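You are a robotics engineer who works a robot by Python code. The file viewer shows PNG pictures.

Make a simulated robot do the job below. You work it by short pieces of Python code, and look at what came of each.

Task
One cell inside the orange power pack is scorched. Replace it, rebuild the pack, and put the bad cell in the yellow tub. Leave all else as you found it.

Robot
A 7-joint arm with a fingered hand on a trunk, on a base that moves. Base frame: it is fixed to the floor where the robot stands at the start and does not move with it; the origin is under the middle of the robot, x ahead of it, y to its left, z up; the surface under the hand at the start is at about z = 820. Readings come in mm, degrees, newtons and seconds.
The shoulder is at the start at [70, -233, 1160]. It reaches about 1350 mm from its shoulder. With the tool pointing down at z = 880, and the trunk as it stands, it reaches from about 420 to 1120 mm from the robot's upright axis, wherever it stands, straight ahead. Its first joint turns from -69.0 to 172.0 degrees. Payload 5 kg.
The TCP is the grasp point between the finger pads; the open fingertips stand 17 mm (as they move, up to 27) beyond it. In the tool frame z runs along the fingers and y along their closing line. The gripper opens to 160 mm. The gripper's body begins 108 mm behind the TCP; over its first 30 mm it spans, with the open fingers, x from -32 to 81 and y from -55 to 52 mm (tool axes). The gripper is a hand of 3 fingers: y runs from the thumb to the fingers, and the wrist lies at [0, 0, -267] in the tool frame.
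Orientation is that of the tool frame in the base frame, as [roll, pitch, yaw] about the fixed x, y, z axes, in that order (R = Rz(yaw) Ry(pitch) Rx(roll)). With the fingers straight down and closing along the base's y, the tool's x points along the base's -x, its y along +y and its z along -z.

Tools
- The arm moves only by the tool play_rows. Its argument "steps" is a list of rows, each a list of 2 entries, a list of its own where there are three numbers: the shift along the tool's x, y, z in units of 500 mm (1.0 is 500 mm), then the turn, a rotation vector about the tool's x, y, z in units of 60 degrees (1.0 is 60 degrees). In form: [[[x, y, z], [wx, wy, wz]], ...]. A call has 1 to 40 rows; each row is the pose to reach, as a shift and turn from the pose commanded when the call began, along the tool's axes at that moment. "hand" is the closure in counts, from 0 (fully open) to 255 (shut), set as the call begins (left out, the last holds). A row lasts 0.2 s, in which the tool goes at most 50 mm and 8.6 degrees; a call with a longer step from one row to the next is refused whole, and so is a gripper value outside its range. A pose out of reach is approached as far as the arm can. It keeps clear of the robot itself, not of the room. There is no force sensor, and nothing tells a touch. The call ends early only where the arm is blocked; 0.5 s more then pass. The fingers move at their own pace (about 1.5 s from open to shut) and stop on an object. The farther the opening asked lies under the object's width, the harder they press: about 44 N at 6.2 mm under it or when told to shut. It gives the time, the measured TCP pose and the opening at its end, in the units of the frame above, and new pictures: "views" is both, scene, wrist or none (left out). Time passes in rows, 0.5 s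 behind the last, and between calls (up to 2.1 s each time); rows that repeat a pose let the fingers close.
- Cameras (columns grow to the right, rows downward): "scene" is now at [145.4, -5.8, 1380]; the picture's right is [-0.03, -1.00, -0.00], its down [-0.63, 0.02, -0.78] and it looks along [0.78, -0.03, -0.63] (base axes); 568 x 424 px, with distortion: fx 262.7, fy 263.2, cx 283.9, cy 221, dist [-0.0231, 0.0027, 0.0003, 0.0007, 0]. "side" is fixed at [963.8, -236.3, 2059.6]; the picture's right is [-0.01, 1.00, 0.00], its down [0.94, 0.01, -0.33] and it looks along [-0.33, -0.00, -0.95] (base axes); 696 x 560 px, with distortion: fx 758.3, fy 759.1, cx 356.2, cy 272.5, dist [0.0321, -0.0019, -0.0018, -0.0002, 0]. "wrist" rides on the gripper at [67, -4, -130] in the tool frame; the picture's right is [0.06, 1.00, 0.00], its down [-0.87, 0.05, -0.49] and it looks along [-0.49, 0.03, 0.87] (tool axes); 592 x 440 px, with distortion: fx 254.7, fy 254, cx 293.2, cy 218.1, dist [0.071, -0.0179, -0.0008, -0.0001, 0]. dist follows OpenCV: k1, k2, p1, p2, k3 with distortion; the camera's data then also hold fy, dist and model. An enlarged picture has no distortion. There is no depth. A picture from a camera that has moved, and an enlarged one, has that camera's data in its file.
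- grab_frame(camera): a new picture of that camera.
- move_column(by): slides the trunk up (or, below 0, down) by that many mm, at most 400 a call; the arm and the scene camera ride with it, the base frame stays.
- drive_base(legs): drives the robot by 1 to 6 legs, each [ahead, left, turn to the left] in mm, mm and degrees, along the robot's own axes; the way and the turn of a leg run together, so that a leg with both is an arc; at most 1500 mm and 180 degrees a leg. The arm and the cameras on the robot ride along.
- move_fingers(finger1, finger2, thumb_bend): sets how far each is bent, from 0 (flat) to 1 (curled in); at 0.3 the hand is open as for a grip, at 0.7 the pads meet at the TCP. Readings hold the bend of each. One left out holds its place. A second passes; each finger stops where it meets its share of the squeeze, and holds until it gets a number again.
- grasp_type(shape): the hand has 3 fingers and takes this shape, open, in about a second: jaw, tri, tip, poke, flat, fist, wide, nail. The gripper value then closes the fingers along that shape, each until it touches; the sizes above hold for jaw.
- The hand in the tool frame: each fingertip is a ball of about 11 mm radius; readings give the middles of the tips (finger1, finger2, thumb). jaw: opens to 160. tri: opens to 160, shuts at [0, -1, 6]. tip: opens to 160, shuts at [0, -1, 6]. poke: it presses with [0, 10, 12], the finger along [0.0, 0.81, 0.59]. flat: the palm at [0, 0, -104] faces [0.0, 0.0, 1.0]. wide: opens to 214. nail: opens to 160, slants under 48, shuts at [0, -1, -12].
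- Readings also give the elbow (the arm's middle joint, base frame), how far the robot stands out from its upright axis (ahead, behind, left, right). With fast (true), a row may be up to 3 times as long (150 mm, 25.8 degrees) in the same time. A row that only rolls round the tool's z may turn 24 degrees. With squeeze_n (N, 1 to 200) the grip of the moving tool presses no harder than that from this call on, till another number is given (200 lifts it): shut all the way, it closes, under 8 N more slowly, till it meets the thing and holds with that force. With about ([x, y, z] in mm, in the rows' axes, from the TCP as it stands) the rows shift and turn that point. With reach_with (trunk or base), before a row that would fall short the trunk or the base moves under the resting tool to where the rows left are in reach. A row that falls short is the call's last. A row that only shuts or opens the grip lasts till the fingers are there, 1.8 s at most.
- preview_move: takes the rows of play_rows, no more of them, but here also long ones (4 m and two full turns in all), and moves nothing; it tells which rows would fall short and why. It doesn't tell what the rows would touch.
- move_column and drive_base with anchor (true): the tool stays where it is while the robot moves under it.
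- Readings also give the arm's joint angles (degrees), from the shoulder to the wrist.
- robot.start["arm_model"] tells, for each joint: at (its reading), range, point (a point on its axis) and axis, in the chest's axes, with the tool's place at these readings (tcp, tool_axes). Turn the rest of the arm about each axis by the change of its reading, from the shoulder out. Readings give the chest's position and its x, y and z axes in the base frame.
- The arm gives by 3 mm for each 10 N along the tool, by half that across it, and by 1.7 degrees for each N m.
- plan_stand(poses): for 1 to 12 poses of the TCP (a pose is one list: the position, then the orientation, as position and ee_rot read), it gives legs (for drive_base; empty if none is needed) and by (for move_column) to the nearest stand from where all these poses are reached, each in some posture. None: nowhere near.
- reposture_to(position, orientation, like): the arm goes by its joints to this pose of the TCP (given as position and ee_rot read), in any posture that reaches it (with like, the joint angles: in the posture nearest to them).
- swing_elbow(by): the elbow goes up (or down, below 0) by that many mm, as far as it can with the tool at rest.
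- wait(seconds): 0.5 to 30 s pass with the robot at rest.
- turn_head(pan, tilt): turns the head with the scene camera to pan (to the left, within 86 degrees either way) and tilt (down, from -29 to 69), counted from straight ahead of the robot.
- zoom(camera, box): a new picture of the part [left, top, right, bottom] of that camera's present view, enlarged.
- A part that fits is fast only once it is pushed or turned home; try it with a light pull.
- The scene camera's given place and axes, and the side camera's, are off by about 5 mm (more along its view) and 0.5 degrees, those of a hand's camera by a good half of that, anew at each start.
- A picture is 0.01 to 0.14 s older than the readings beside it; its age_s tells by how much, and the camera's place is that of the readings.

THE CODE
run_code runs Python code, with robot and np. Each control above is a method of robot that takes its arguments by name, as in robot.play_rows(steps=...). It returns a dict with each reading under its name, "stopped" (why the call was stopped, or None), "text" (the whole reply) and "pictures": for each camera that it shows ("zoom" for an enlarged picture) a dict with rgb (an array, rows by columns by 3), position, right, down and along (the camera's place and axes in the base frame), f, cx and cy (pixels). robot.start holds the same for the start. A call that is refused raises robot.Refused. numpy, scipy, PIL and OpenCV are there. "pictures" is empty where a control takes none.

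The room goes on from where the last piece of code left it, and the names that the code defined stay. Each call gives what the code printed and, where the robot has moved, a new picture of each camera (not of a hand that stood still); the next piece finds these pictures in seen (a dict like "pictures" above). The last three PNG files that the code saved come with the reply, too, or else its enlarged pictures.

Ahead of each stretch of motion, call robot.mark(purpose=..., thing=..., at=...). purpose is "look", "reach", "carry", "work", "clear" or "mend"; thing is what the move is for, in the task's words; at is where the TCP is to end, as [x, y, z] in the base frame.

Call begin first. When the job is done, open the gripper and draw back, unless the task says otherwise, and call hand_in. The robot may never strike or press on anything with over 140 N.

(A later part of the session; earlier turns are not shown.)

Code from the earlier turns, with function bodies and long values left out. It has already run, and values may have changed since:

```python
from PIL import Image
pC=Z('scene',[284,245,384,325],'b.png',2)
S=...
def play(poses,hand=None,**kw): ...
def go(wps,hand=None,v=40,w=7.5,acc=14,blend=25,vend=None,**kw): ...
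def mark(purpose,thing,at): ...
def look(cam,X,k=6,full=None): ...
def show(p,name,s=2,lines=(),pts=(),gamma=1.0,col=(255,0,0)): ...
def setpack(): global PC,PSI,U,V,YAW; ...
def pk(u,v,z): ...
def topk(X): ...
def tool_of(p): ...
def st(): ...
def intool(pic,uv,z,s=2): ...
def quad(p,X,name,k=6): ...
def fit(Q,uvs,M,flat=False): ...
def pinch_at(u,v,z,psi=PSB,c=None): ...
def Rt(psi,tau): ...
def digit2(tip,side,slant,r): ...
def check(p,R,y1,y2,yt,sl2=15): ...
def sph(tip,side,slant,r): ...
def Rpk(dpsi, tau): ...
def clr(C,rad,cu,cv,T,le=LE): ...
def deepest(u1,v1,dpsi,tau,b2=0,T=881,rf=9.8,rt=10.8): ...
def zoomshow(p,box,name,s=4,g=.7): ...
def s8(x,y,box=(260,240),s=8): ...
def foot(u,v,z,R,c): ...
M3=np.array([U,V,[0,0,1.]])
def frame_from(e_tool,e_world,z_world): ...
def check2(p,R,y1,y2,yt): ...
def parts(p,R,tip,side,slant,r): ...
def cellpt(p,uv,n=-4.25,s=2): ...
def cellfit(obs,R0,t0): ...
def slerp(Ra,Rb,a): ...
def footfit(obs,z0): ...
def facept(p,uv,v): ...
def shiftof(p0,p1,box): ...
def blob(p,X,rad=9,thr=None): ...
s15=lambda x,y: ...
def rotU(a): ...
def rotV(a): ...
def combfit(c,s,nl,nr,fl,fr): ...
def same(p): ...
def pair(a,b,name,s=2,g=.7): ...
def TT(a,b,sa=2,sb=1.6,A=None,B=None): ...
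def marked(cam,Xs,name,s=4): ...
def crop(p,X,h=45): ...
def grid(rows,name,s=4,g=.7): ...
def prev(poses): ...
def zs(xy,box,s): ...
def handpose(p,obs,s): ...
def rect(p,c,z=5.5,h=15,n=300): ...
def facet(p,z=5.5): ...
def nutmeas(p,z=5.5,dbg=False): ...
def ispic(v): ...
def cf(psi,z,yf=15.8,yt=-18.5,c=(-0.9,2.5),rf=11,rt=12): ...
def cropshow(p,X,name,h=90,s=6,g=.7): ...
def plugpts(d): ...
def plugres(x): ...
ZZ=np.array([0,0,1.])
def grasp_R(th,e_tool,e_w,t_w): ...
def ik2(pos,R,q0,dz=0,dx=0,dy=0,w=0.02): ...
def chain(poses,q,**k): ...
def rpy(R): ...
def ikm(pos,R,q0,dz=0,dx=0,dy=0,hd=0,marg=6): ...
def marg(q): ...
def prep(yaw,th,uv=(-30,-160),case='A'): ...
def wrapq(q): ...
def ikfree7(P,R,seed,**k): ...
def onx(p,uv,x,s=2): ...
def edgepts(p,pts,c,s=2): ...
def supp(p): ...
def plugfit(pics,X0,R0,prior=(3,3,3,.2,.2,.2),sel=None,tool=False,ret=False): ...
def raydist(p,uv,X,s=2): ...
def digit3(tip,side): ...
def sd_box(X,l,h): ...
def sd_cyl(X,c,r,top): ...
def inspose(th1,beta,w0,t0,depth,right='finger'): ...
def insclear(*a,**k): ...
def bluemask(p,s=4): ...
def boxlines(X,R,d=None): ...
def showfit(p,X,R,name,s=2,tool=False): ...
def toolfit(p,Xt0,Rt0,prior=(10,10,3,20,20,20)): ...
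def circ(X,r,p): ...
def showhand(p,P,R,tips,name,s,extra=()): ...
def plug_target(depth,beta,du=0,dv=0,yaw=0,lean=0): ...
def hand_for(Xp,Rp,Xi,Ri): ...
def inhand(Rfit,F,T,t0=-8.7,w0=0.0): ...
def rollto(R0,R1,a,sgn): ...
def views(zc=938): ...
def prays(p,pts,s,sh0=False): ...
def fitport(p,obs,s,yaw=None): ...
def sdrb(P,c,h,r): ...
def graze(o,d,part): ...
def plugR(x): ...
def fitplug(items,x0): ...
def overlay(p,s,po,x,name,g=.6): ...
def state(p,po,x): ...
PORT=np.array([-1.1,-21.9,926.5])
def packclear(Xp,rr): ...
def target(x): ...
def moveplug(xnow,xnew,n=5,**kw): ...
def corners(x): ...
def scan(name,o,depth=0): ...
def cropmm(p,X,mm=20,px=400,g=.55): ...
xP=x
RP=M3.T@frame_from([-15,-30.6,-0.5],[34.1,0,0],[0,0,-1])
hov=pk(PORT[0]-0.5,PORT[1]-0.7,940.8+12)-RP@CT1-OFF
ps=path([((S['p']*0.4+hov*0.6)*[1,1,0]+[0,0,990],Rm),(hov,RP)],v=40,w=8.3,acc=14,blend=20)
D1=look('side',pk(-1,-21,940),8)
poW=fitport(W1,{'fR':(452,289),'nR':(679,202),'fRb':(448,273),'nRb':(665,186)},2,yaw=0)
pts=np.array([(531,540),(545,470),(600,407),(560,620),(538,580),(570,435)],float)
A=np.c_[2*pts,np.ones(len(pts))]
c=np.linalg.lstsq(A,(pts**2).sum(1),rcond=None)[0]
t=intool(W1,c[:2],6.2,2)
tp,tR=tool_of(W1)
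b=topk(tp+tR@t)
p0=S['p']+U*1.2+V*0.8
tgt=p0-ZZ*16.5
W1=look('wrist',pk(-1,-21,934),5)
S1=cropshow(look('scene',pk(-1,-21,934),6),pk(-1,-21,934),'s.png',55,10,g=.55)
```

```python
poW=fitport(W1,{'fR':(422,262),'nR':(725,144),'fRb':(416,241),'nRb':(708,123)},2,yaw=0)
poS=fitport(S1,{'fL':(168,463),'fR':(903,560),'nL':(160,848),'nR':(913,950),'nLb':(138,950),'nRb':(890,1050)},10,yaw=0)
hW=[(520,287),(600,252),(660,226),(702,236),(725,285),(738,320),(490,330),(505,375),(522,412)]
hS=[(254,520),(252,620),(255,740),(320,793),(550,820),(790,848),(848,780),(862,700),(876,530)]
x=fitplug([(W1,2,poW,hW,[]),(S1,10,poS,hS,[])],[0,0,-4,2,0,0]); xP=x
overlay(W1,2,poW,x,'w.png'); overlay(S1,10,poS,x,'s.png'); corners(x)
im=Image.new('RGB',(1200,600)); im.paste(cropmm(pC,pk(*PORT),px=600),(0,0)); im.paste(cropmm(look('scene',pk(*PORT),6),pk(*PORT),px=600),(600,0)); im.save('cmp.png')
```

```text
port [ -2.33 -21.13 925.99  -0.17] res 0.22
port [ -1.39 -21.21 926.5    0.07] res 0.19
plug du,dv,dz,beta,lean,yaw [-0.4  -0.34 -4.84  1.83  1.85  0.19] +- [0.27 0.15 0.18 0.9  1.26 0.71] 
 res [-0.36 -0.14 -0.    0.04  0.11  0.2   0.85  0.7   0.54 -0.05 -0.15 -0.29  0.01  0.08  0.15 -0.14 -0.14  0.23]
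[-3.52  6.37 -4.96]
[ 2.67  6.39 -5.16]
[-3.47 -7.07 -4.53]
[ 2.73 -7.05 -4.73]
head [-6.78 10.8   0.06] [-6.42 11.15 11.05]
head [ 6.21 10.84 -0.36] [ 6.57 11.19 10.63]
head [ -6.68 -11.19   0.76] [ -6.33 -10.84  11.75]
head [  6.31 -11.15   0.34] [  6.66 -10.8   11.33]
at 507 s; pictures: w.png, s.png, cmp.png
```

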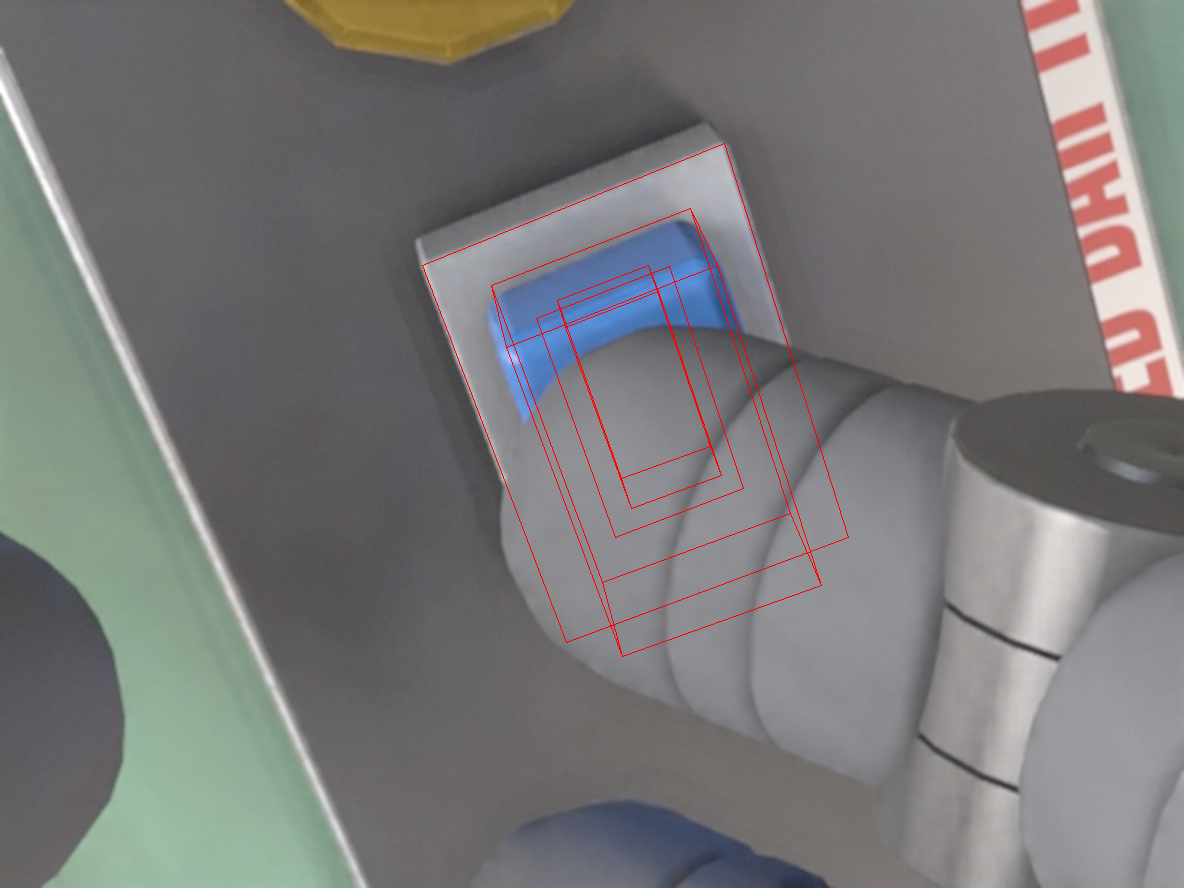

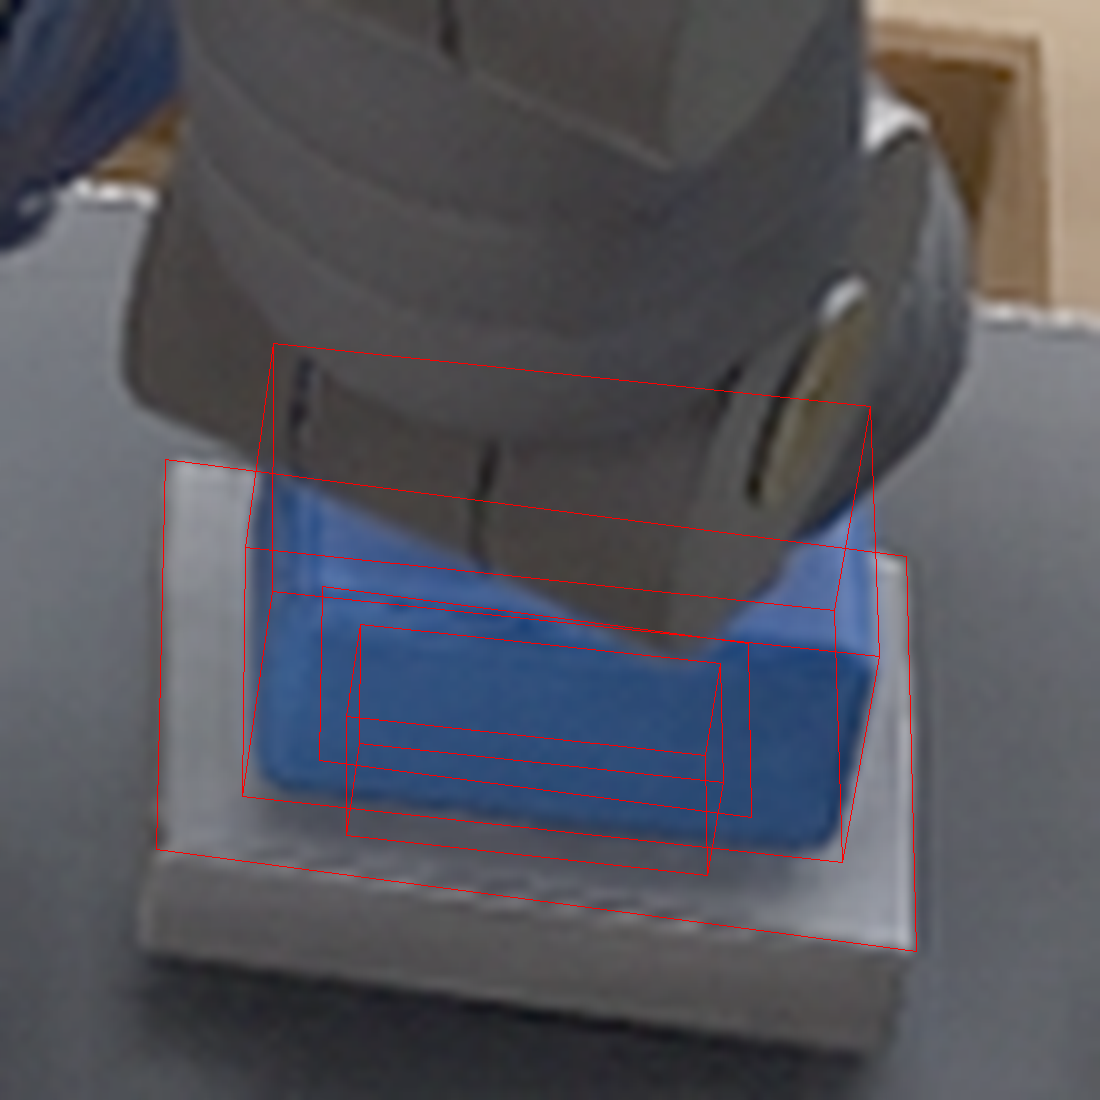

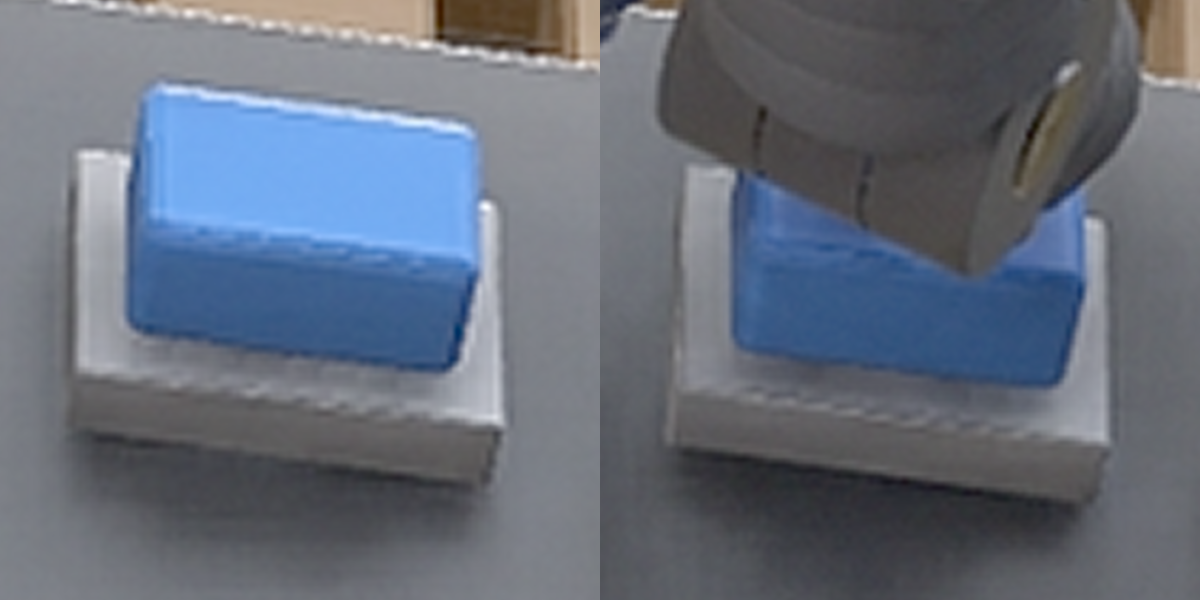

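```python
p0=S['p'].copy()
mark('work','blue plug',p0-ZZ*3.6-U*0.8)
r=play([(p0-ZZ*1.8-U*0.4,RP),(p0-ZZ*3.6-U*0.8,RP)])
st()
S1=cropshow(look('scene',pk(-1,-21,934),6),pk(-1,-21,934),'s0.png',55,10,g=.55)
FP=np.array([15,15.3,6.2])
pin=pk(PORT[0]-16.55,PORT[1]+0.5,935.4)-RP@FP-M3.T@np.array([-0.3,1.3,0.0]); print(topk(pin))
top=pin+ZZ*19
mark('reach','blue plug',top)
r=go([(p0+ZZ*9-U*1.5,RP),(top+ZZ*1,RP)],v=14,acc=5,blend=4)
st()
W1=look('wrist',pk(-1,-21,934),4); show(W1,'w.png',2,gamma=.7)
D1=look('scene',pk(-1,-21,934),6); cropshow(D1,pk(-1,-21,934),'s.png',90,6,g=.55)
```

```text
t 508.2 pos [ 565.8 -161.4  954.8] err [-1.62  2.15  4.89] psi 51.89 roterr [-0.01  0.19  0.07] gap 21.2 stopped None
   tips [[15.1, 20.4, 4.1], [-14.2, 20.8, 5.3], [0.5, -22.7, 5.2]] q [127.7, 38.8, -115.0, 131.2, -70.9, 22.3, 37.7]
settled TCP in pack [ 23.87 -18.85 953.96] cmd [ 25.39 -19.65 949.91] psi-PSI -25.98 tilt [0.08 0.98]
[  3.08 -15.97 941.3 ]
t 509.5 pos [ 547.  -154.5  963. ] err [0.63 0.78 1.7 ] psi 51.90 roterr [-0.16 -0.32  0.08] gap 20.4 stopped None
   tips [[15.0, 20.6, 6.9], [-14.2, 20.8, 5.3], [0.5, -22.7, 5.2]] q [128.3, 38.5, -113.2, 133.6, -71.1, 22.7, 40.9]
settled TCP in pack [  3.74 -14.15 961.6 ] cmd [  3.08 -15.97 961.3 ] psi-PSI -26.06 tilt [-0.11  0.61]
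at 510 s; pictures: scene, wrist, side, s0.png, w.png, s.png
```

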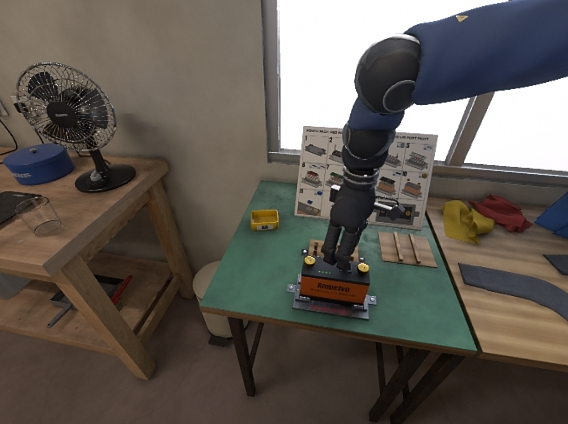

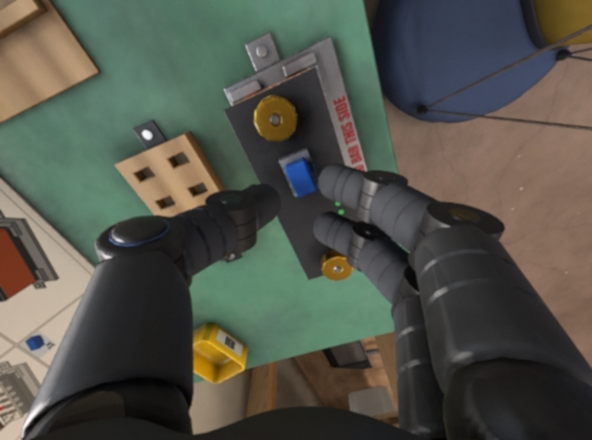

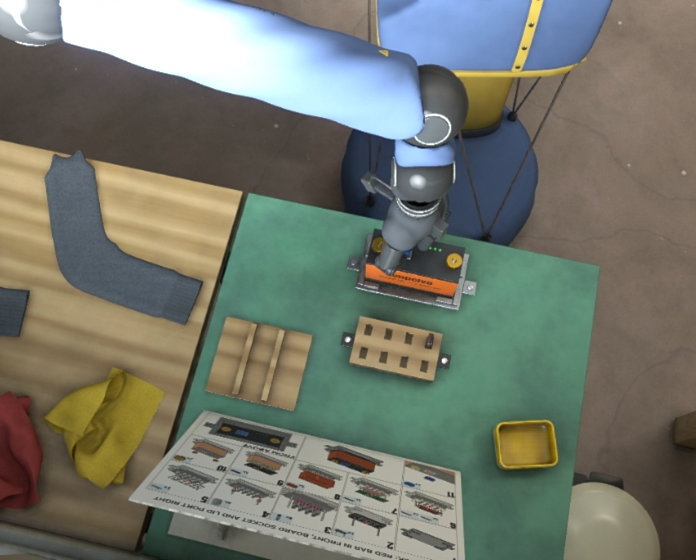

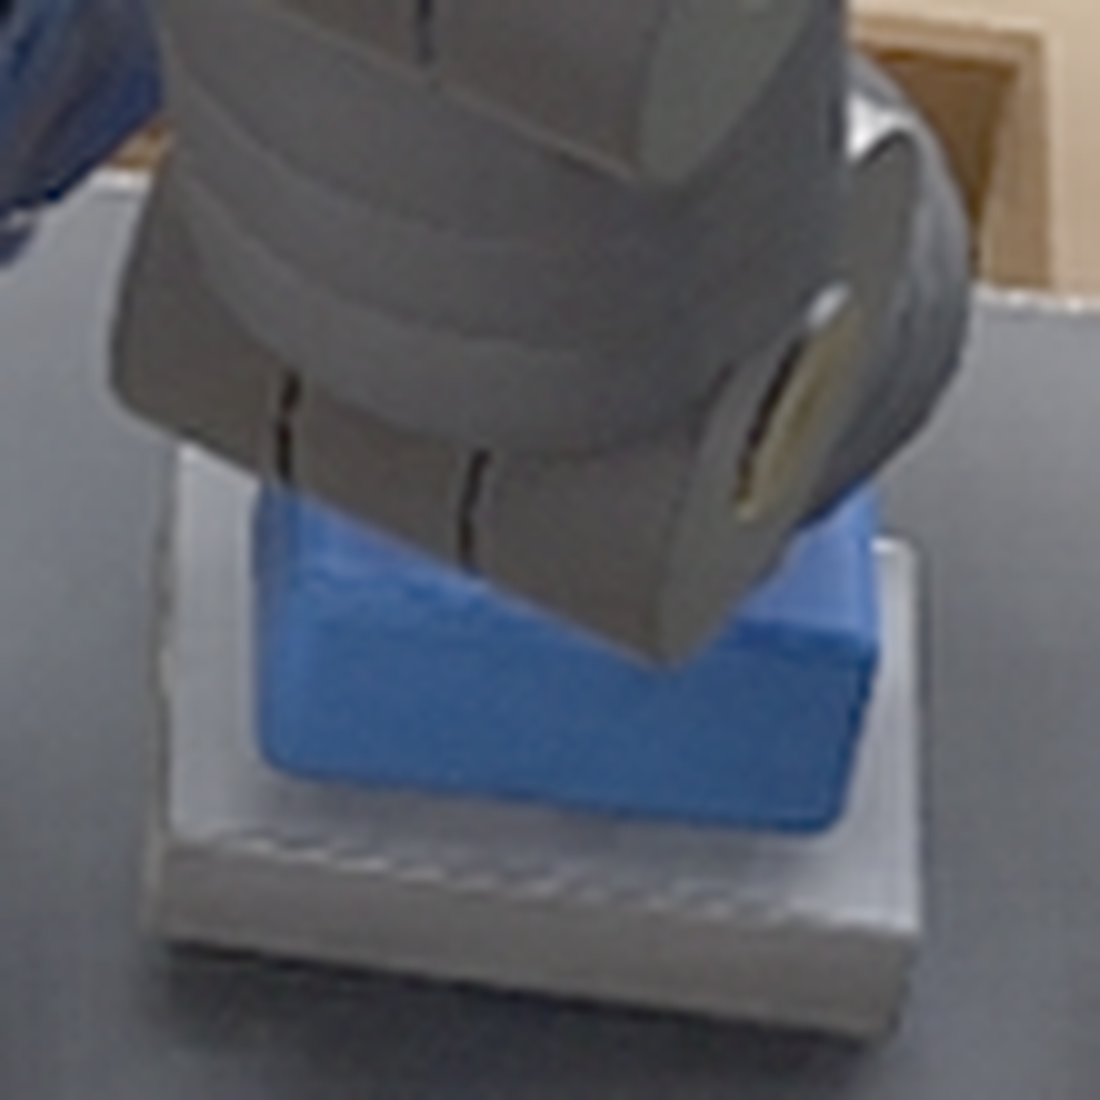

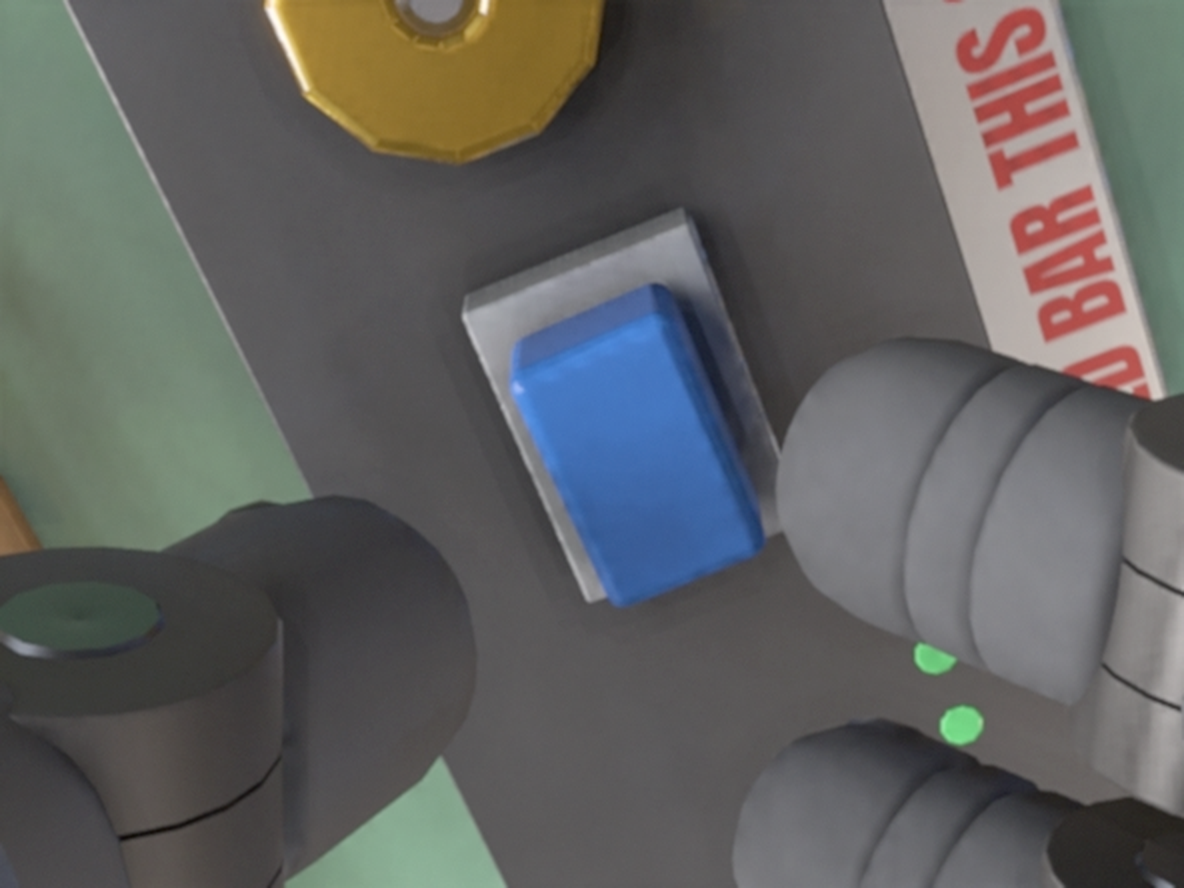

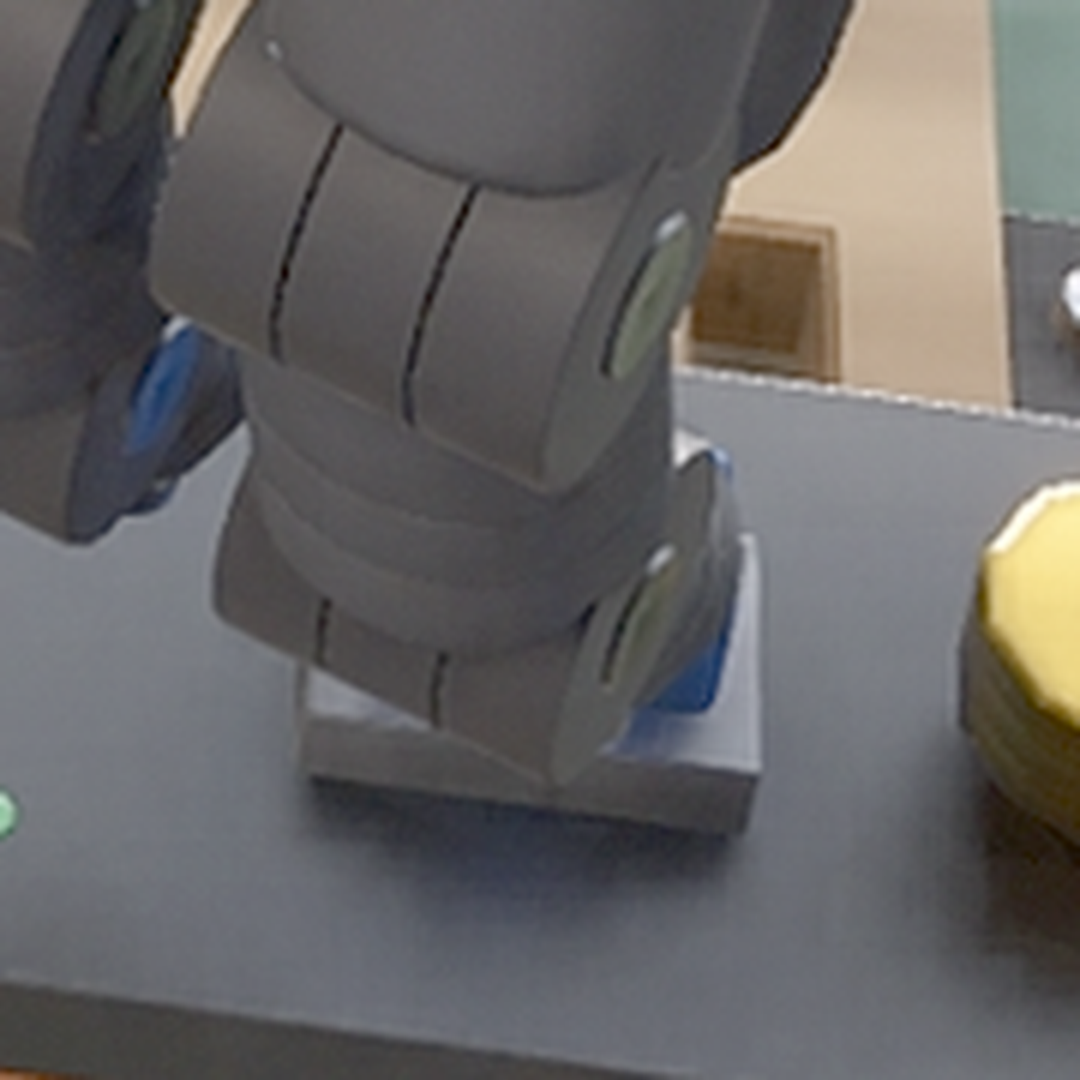

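```python
poW=fitport(W1,{'fR':(461,316),'nR':(689,222),'fRb':(466,296),'nRb':(684,208),'fL':(587,603)},2,yaw=0)
hW=[(530,334),(590,308),(640,287),(520,412),(560,500),(600,585),(640,599),(700,576),(745,558),(680,313),(720,410),(757,505),(511,370)]
x=fitplug([(W1,2,poW,hW,[])],[0,0,-5,0,0,0]); overlay(W1,2,poW,np.array([0,0,-5.05,0,0,0]),'w.png')
tp,tR=tool_of(W1)
def ballc(pic,pts,z):
    pts=np.array(pts,float); A=np.c_[2*pts,np.ones(len(pts))]; c=np.linalg.lstsq(A,(pts**2).sum(1),rcond=None)[0]; return intool(pic,c[:2],z,2),np.sqrt(c[2]+c[0]**2+c[1]**2)
for pts,z in (([(777,490),(790,425),(840,360),(800,565),(782,530),(812,387)],6.9),([(477,660),(468,600),(435,545),(385,510),(465,720),(445,755)],5.2)):
    t,rr=ballc(W1,pts,z); print(t,rr,topk(tp+tR@t)-poW[:3])
for t in ([15,15.3,6.9],[0.5,-15.3,5.2],[15,20.6,6.9],[0.5,-22.7,5.2],[-14.2,20.8,5.3]): print(t,topk(tp+tR@np.array(t))-poW[:3])
D1=look('side',pk(-1,-21,934),10); show(D1,'d.png',1.5,gamma=.7)
```

```text
port [ -1.6  -20.38 925.95  -0.3 ] res 0.18
plug du,dv,dz,beta,lean,yaw [-1.58  0.93 -7.73 -0.12 10.58  1.1 ] +- [0.15 0.24 0.62 1.36 1.03 0.44] 
 res [-0.09  0.01  0.22  0.01  0.04 -0.03  0.36 -0.01 -0.1   0.02  0.04 -0.07 -0.05]
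[14.71 21.63  6.9 ] 154.79934041400443 [-20.62   2.49  29.03]
[ -0.83 -21.7    5.2 ] 162.70524342398173 [25.15 -2.58 30.29]
[15, 15.3, 6.9] [-15.06  -0.55  28.98]
[0.5, -15.3, 5.2] [18.81 -0.96 30.34]
[15, 20.6, 6.9] [-19.82   1.78  29.02]
[0.5, -22.7, 5.2] [25.46 -4.21 30.29]
[-14.2, 20.8, 5.3] [-7.16 28.1  30.39]
at 510 s; pictures: w.png, d.png
```

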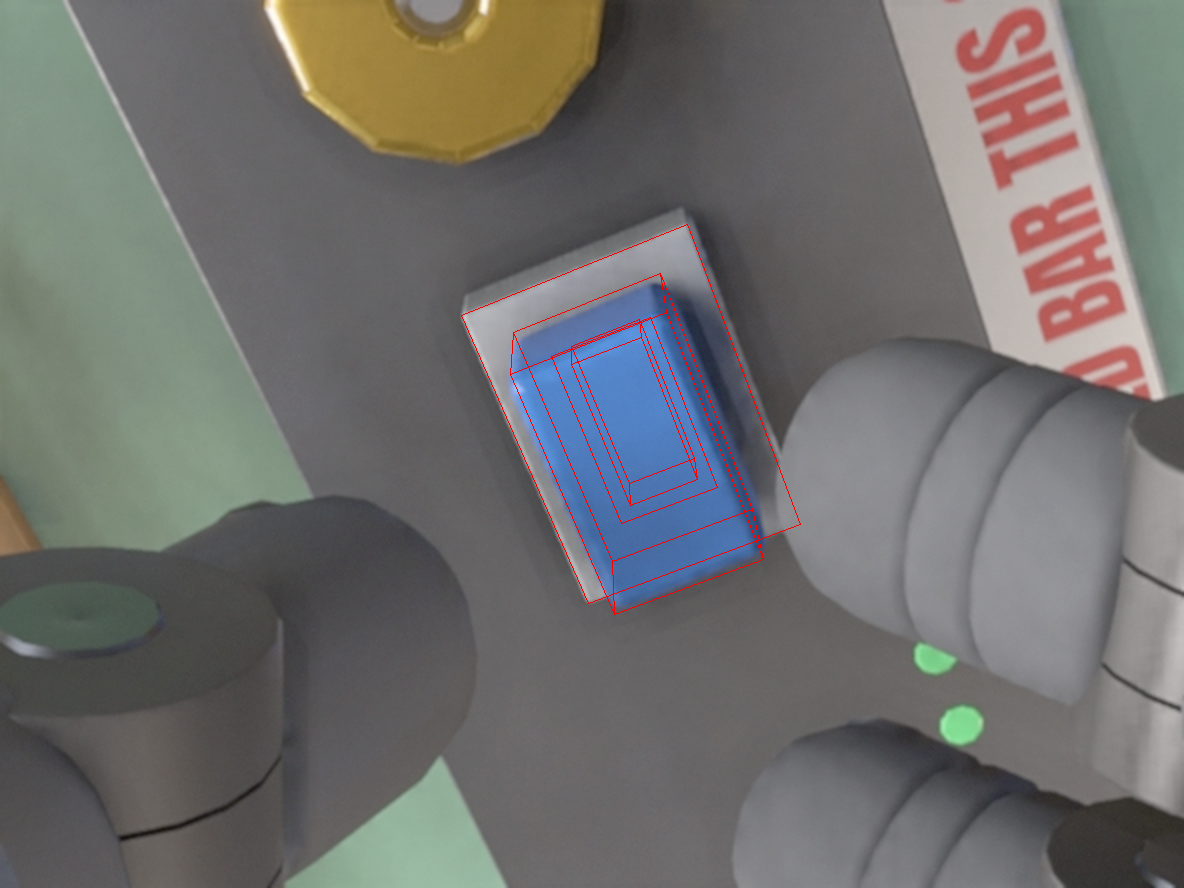

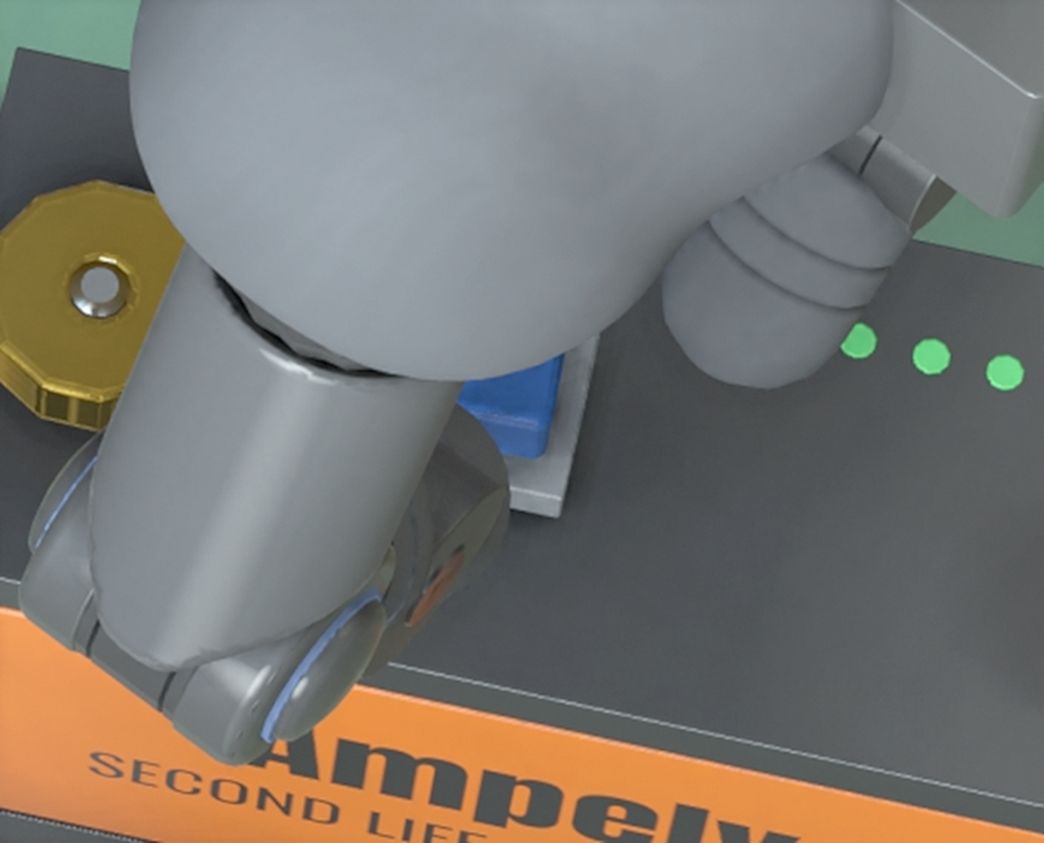

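```python
pin=S['p']-ZZ*20.6-U*0.6+V*0.6
mark('reach','blue plug',pin)
r=go([(pin,RP)],hand=229,v=7,acc=4,vend=2,squeeze_n=1.2)
r=robot.move_fingers(finger1=0.69,thumb_bend=0.69); print(r['fingertips'],r['bend'])
st()
W1=look('wrist',pk(-1,-21,934),4); show(W1,'w.png',2,gamma=.7)
D1=look('side',pk(-1,-21,934),10); show(D1,'d.png',1.5,gamma=.7)
```

```text
t 510.8 pos [ 544.2 -153.3  941.2] err [-1.71  1.27  0.5 ] psi 51.89 roterr [-0.2  -0.04  0.08] gap 17.0 stopped None
   tips [[15.2, 18.6, 7.2], [-15.5, 18.6, 5.9], [0.4, -19.4, 4.8]] q [126.8, 38.2, -114.3, 134.2, -70.1, 20.4, 41.6]
[[15.1, 17.5, 6.4], [-15.5, 18.6, 5.9], [0.1, -17.6, 4.8]] [0.66, 0.66, 0.66]
settled TCP in pack [  3.1  -14.5  940.48] cmd [  2.48 -15.37 940.7 ] psi-PSI -26.02 tilt [-0.04  0.6 ]
at 512 s; pictures: scene, wrist, side, w.png, d.png
```

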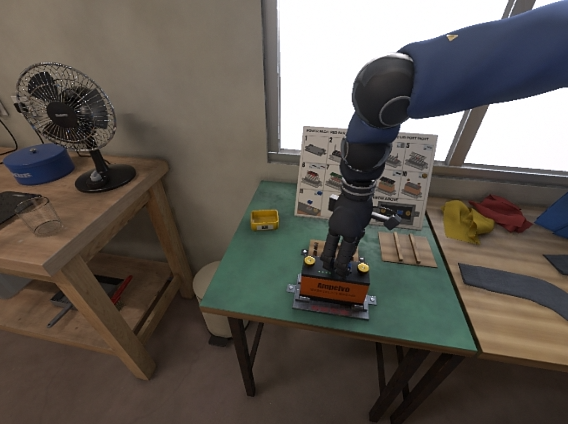

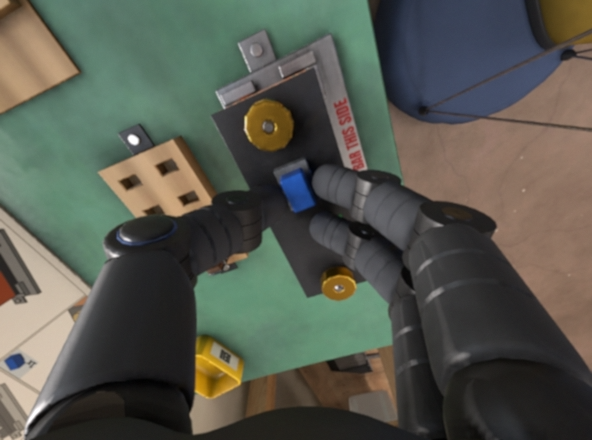

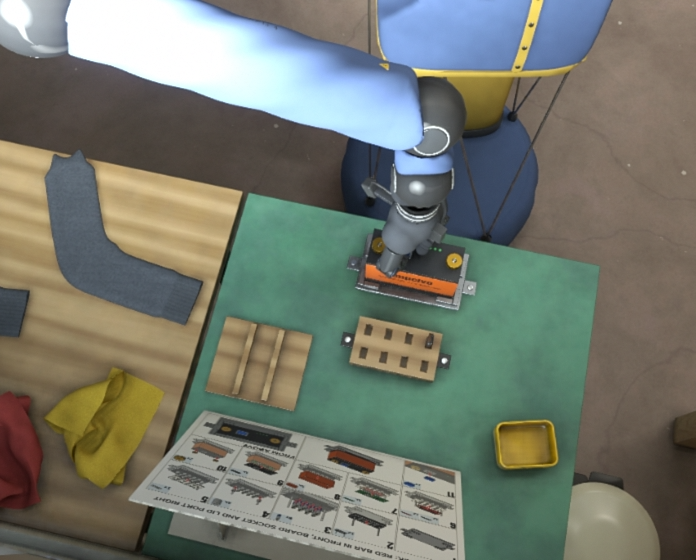

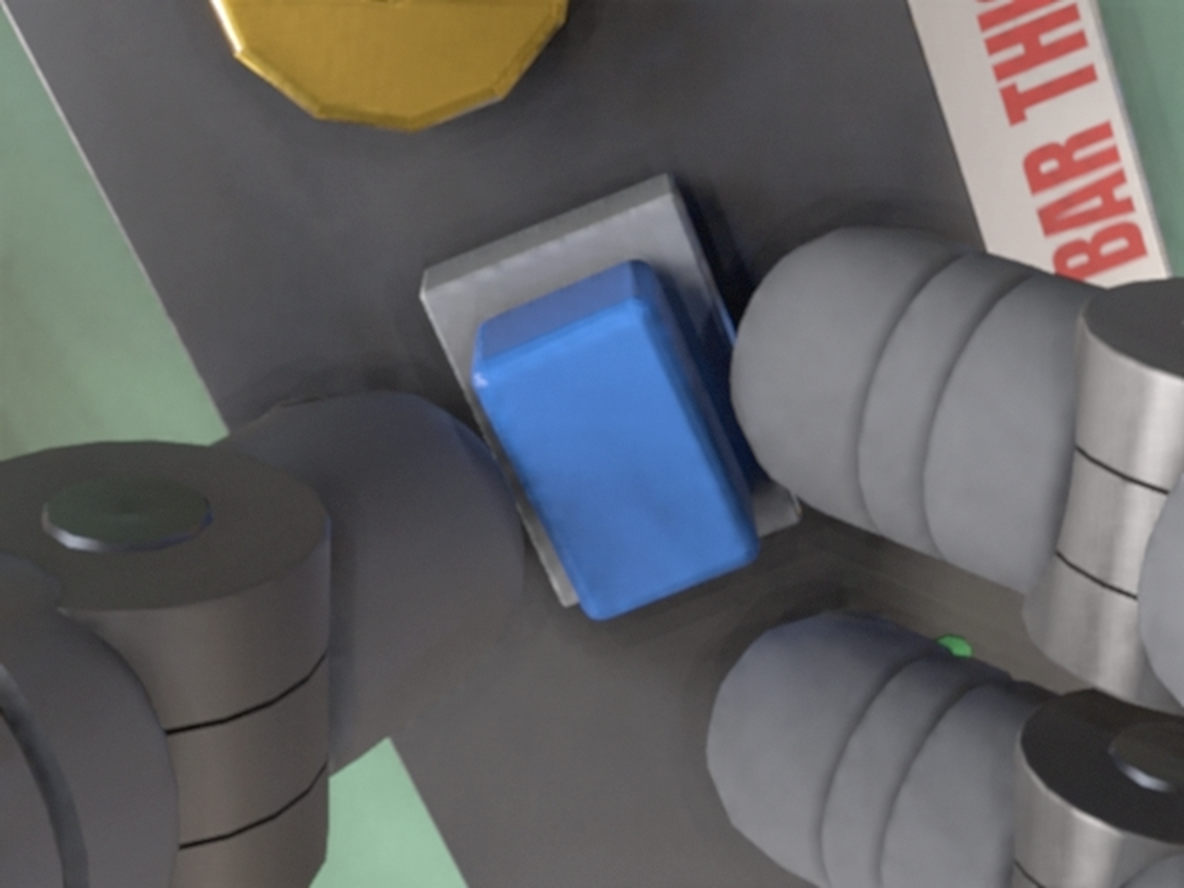

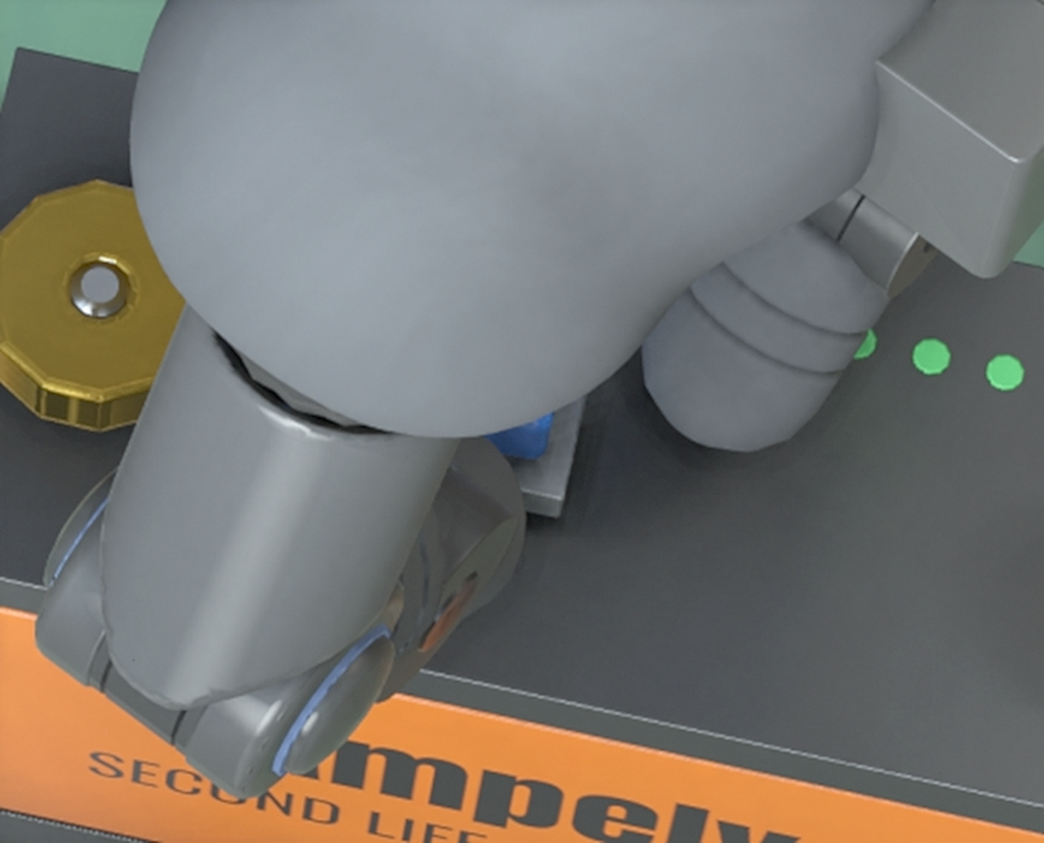

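```python
r=robot.wait(seconds=1.8); print(r['fingertips'],r['bend'])
W1=look('wrist',pk(-1,-21,934),4); show(W1,'w.png',2,gamma=.7); Wq0=W1
Dq0=look('side',pk(-1,-21,934),10)
```

```text
[[14.4, 15.0, 7.0], [-15.5, 18.6, 5.9], [0.6, -17.7, 4.9]] [0.68, 0.66, 0.67]
at 514 s; pictures: scene, wrist, side, w.png
```

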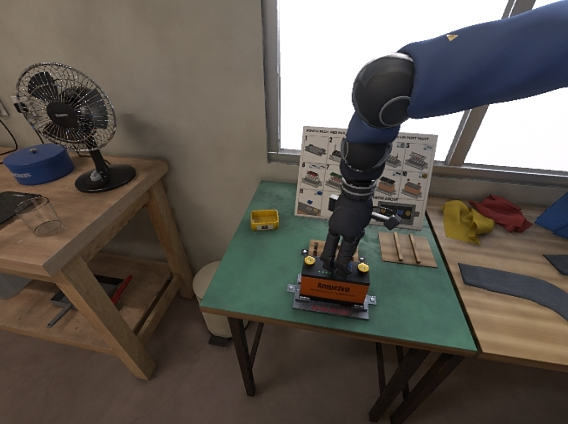

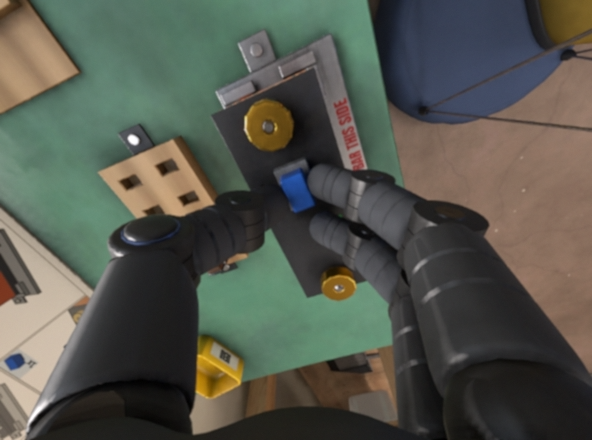

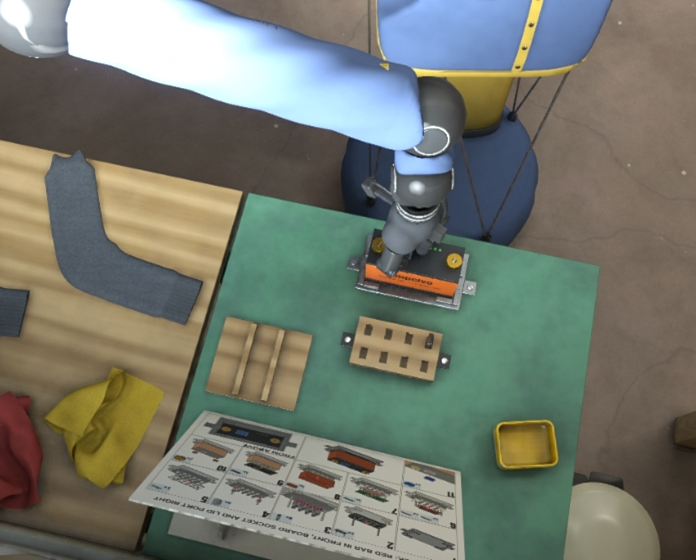

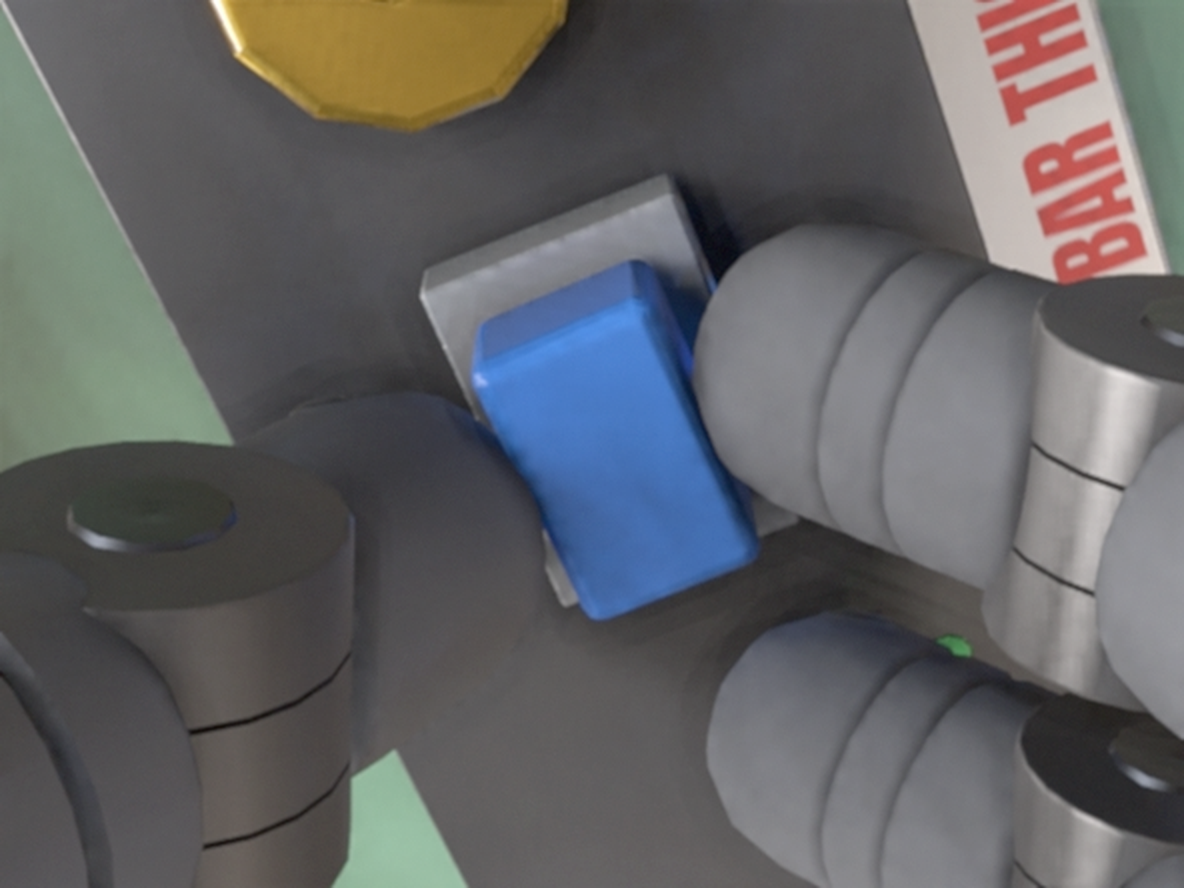

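```python
p0=S['p'].copy()
mark('work','blue plug',p0+ZZ*2.5)
r=play([(p0+ZZ*d,RP) for d in (0.8,1.7,2.5)])
st()
W1=look('wrist',pk(-1,-21,934),4); show(W1,'w.png',2,gamma=.7)
Dq1=look('side',pk(-1,-21,934),10)
im=Image.new('RGB',(1200,600)); im.paste(cropmm(Dq0,pk(*PORT),px=600),(0,0)); im.paste(cropmm(Dq1,pk(*PORT),px=600),(600,0)); im.save('cmp.png')
```

```text
t 514.4 pos [ 544.8 -154.5  942.1] err [-1.11  0.07 -1.1 ] psi 51.90 roterr [-0.04 -0.16  0.08] gap 20.1 stopped None
   tips [[15.2, 14.4, 6.9], [-15.5, 18.6, 5.9], [0.6, -17.7, 4.9]] q [126.9, 38.3, -114.2, 134.2, -70.2, 20.6, 41.4]
settled TCP in pack [  1.96 -15.93 942.32] cmd [  2.48 -15.37 943.2 ] psi-PSI -26.05 tilt [-0.06  0.66]
at 514 s; pictures: scene, wrist, side, w.png, cmp.png
```

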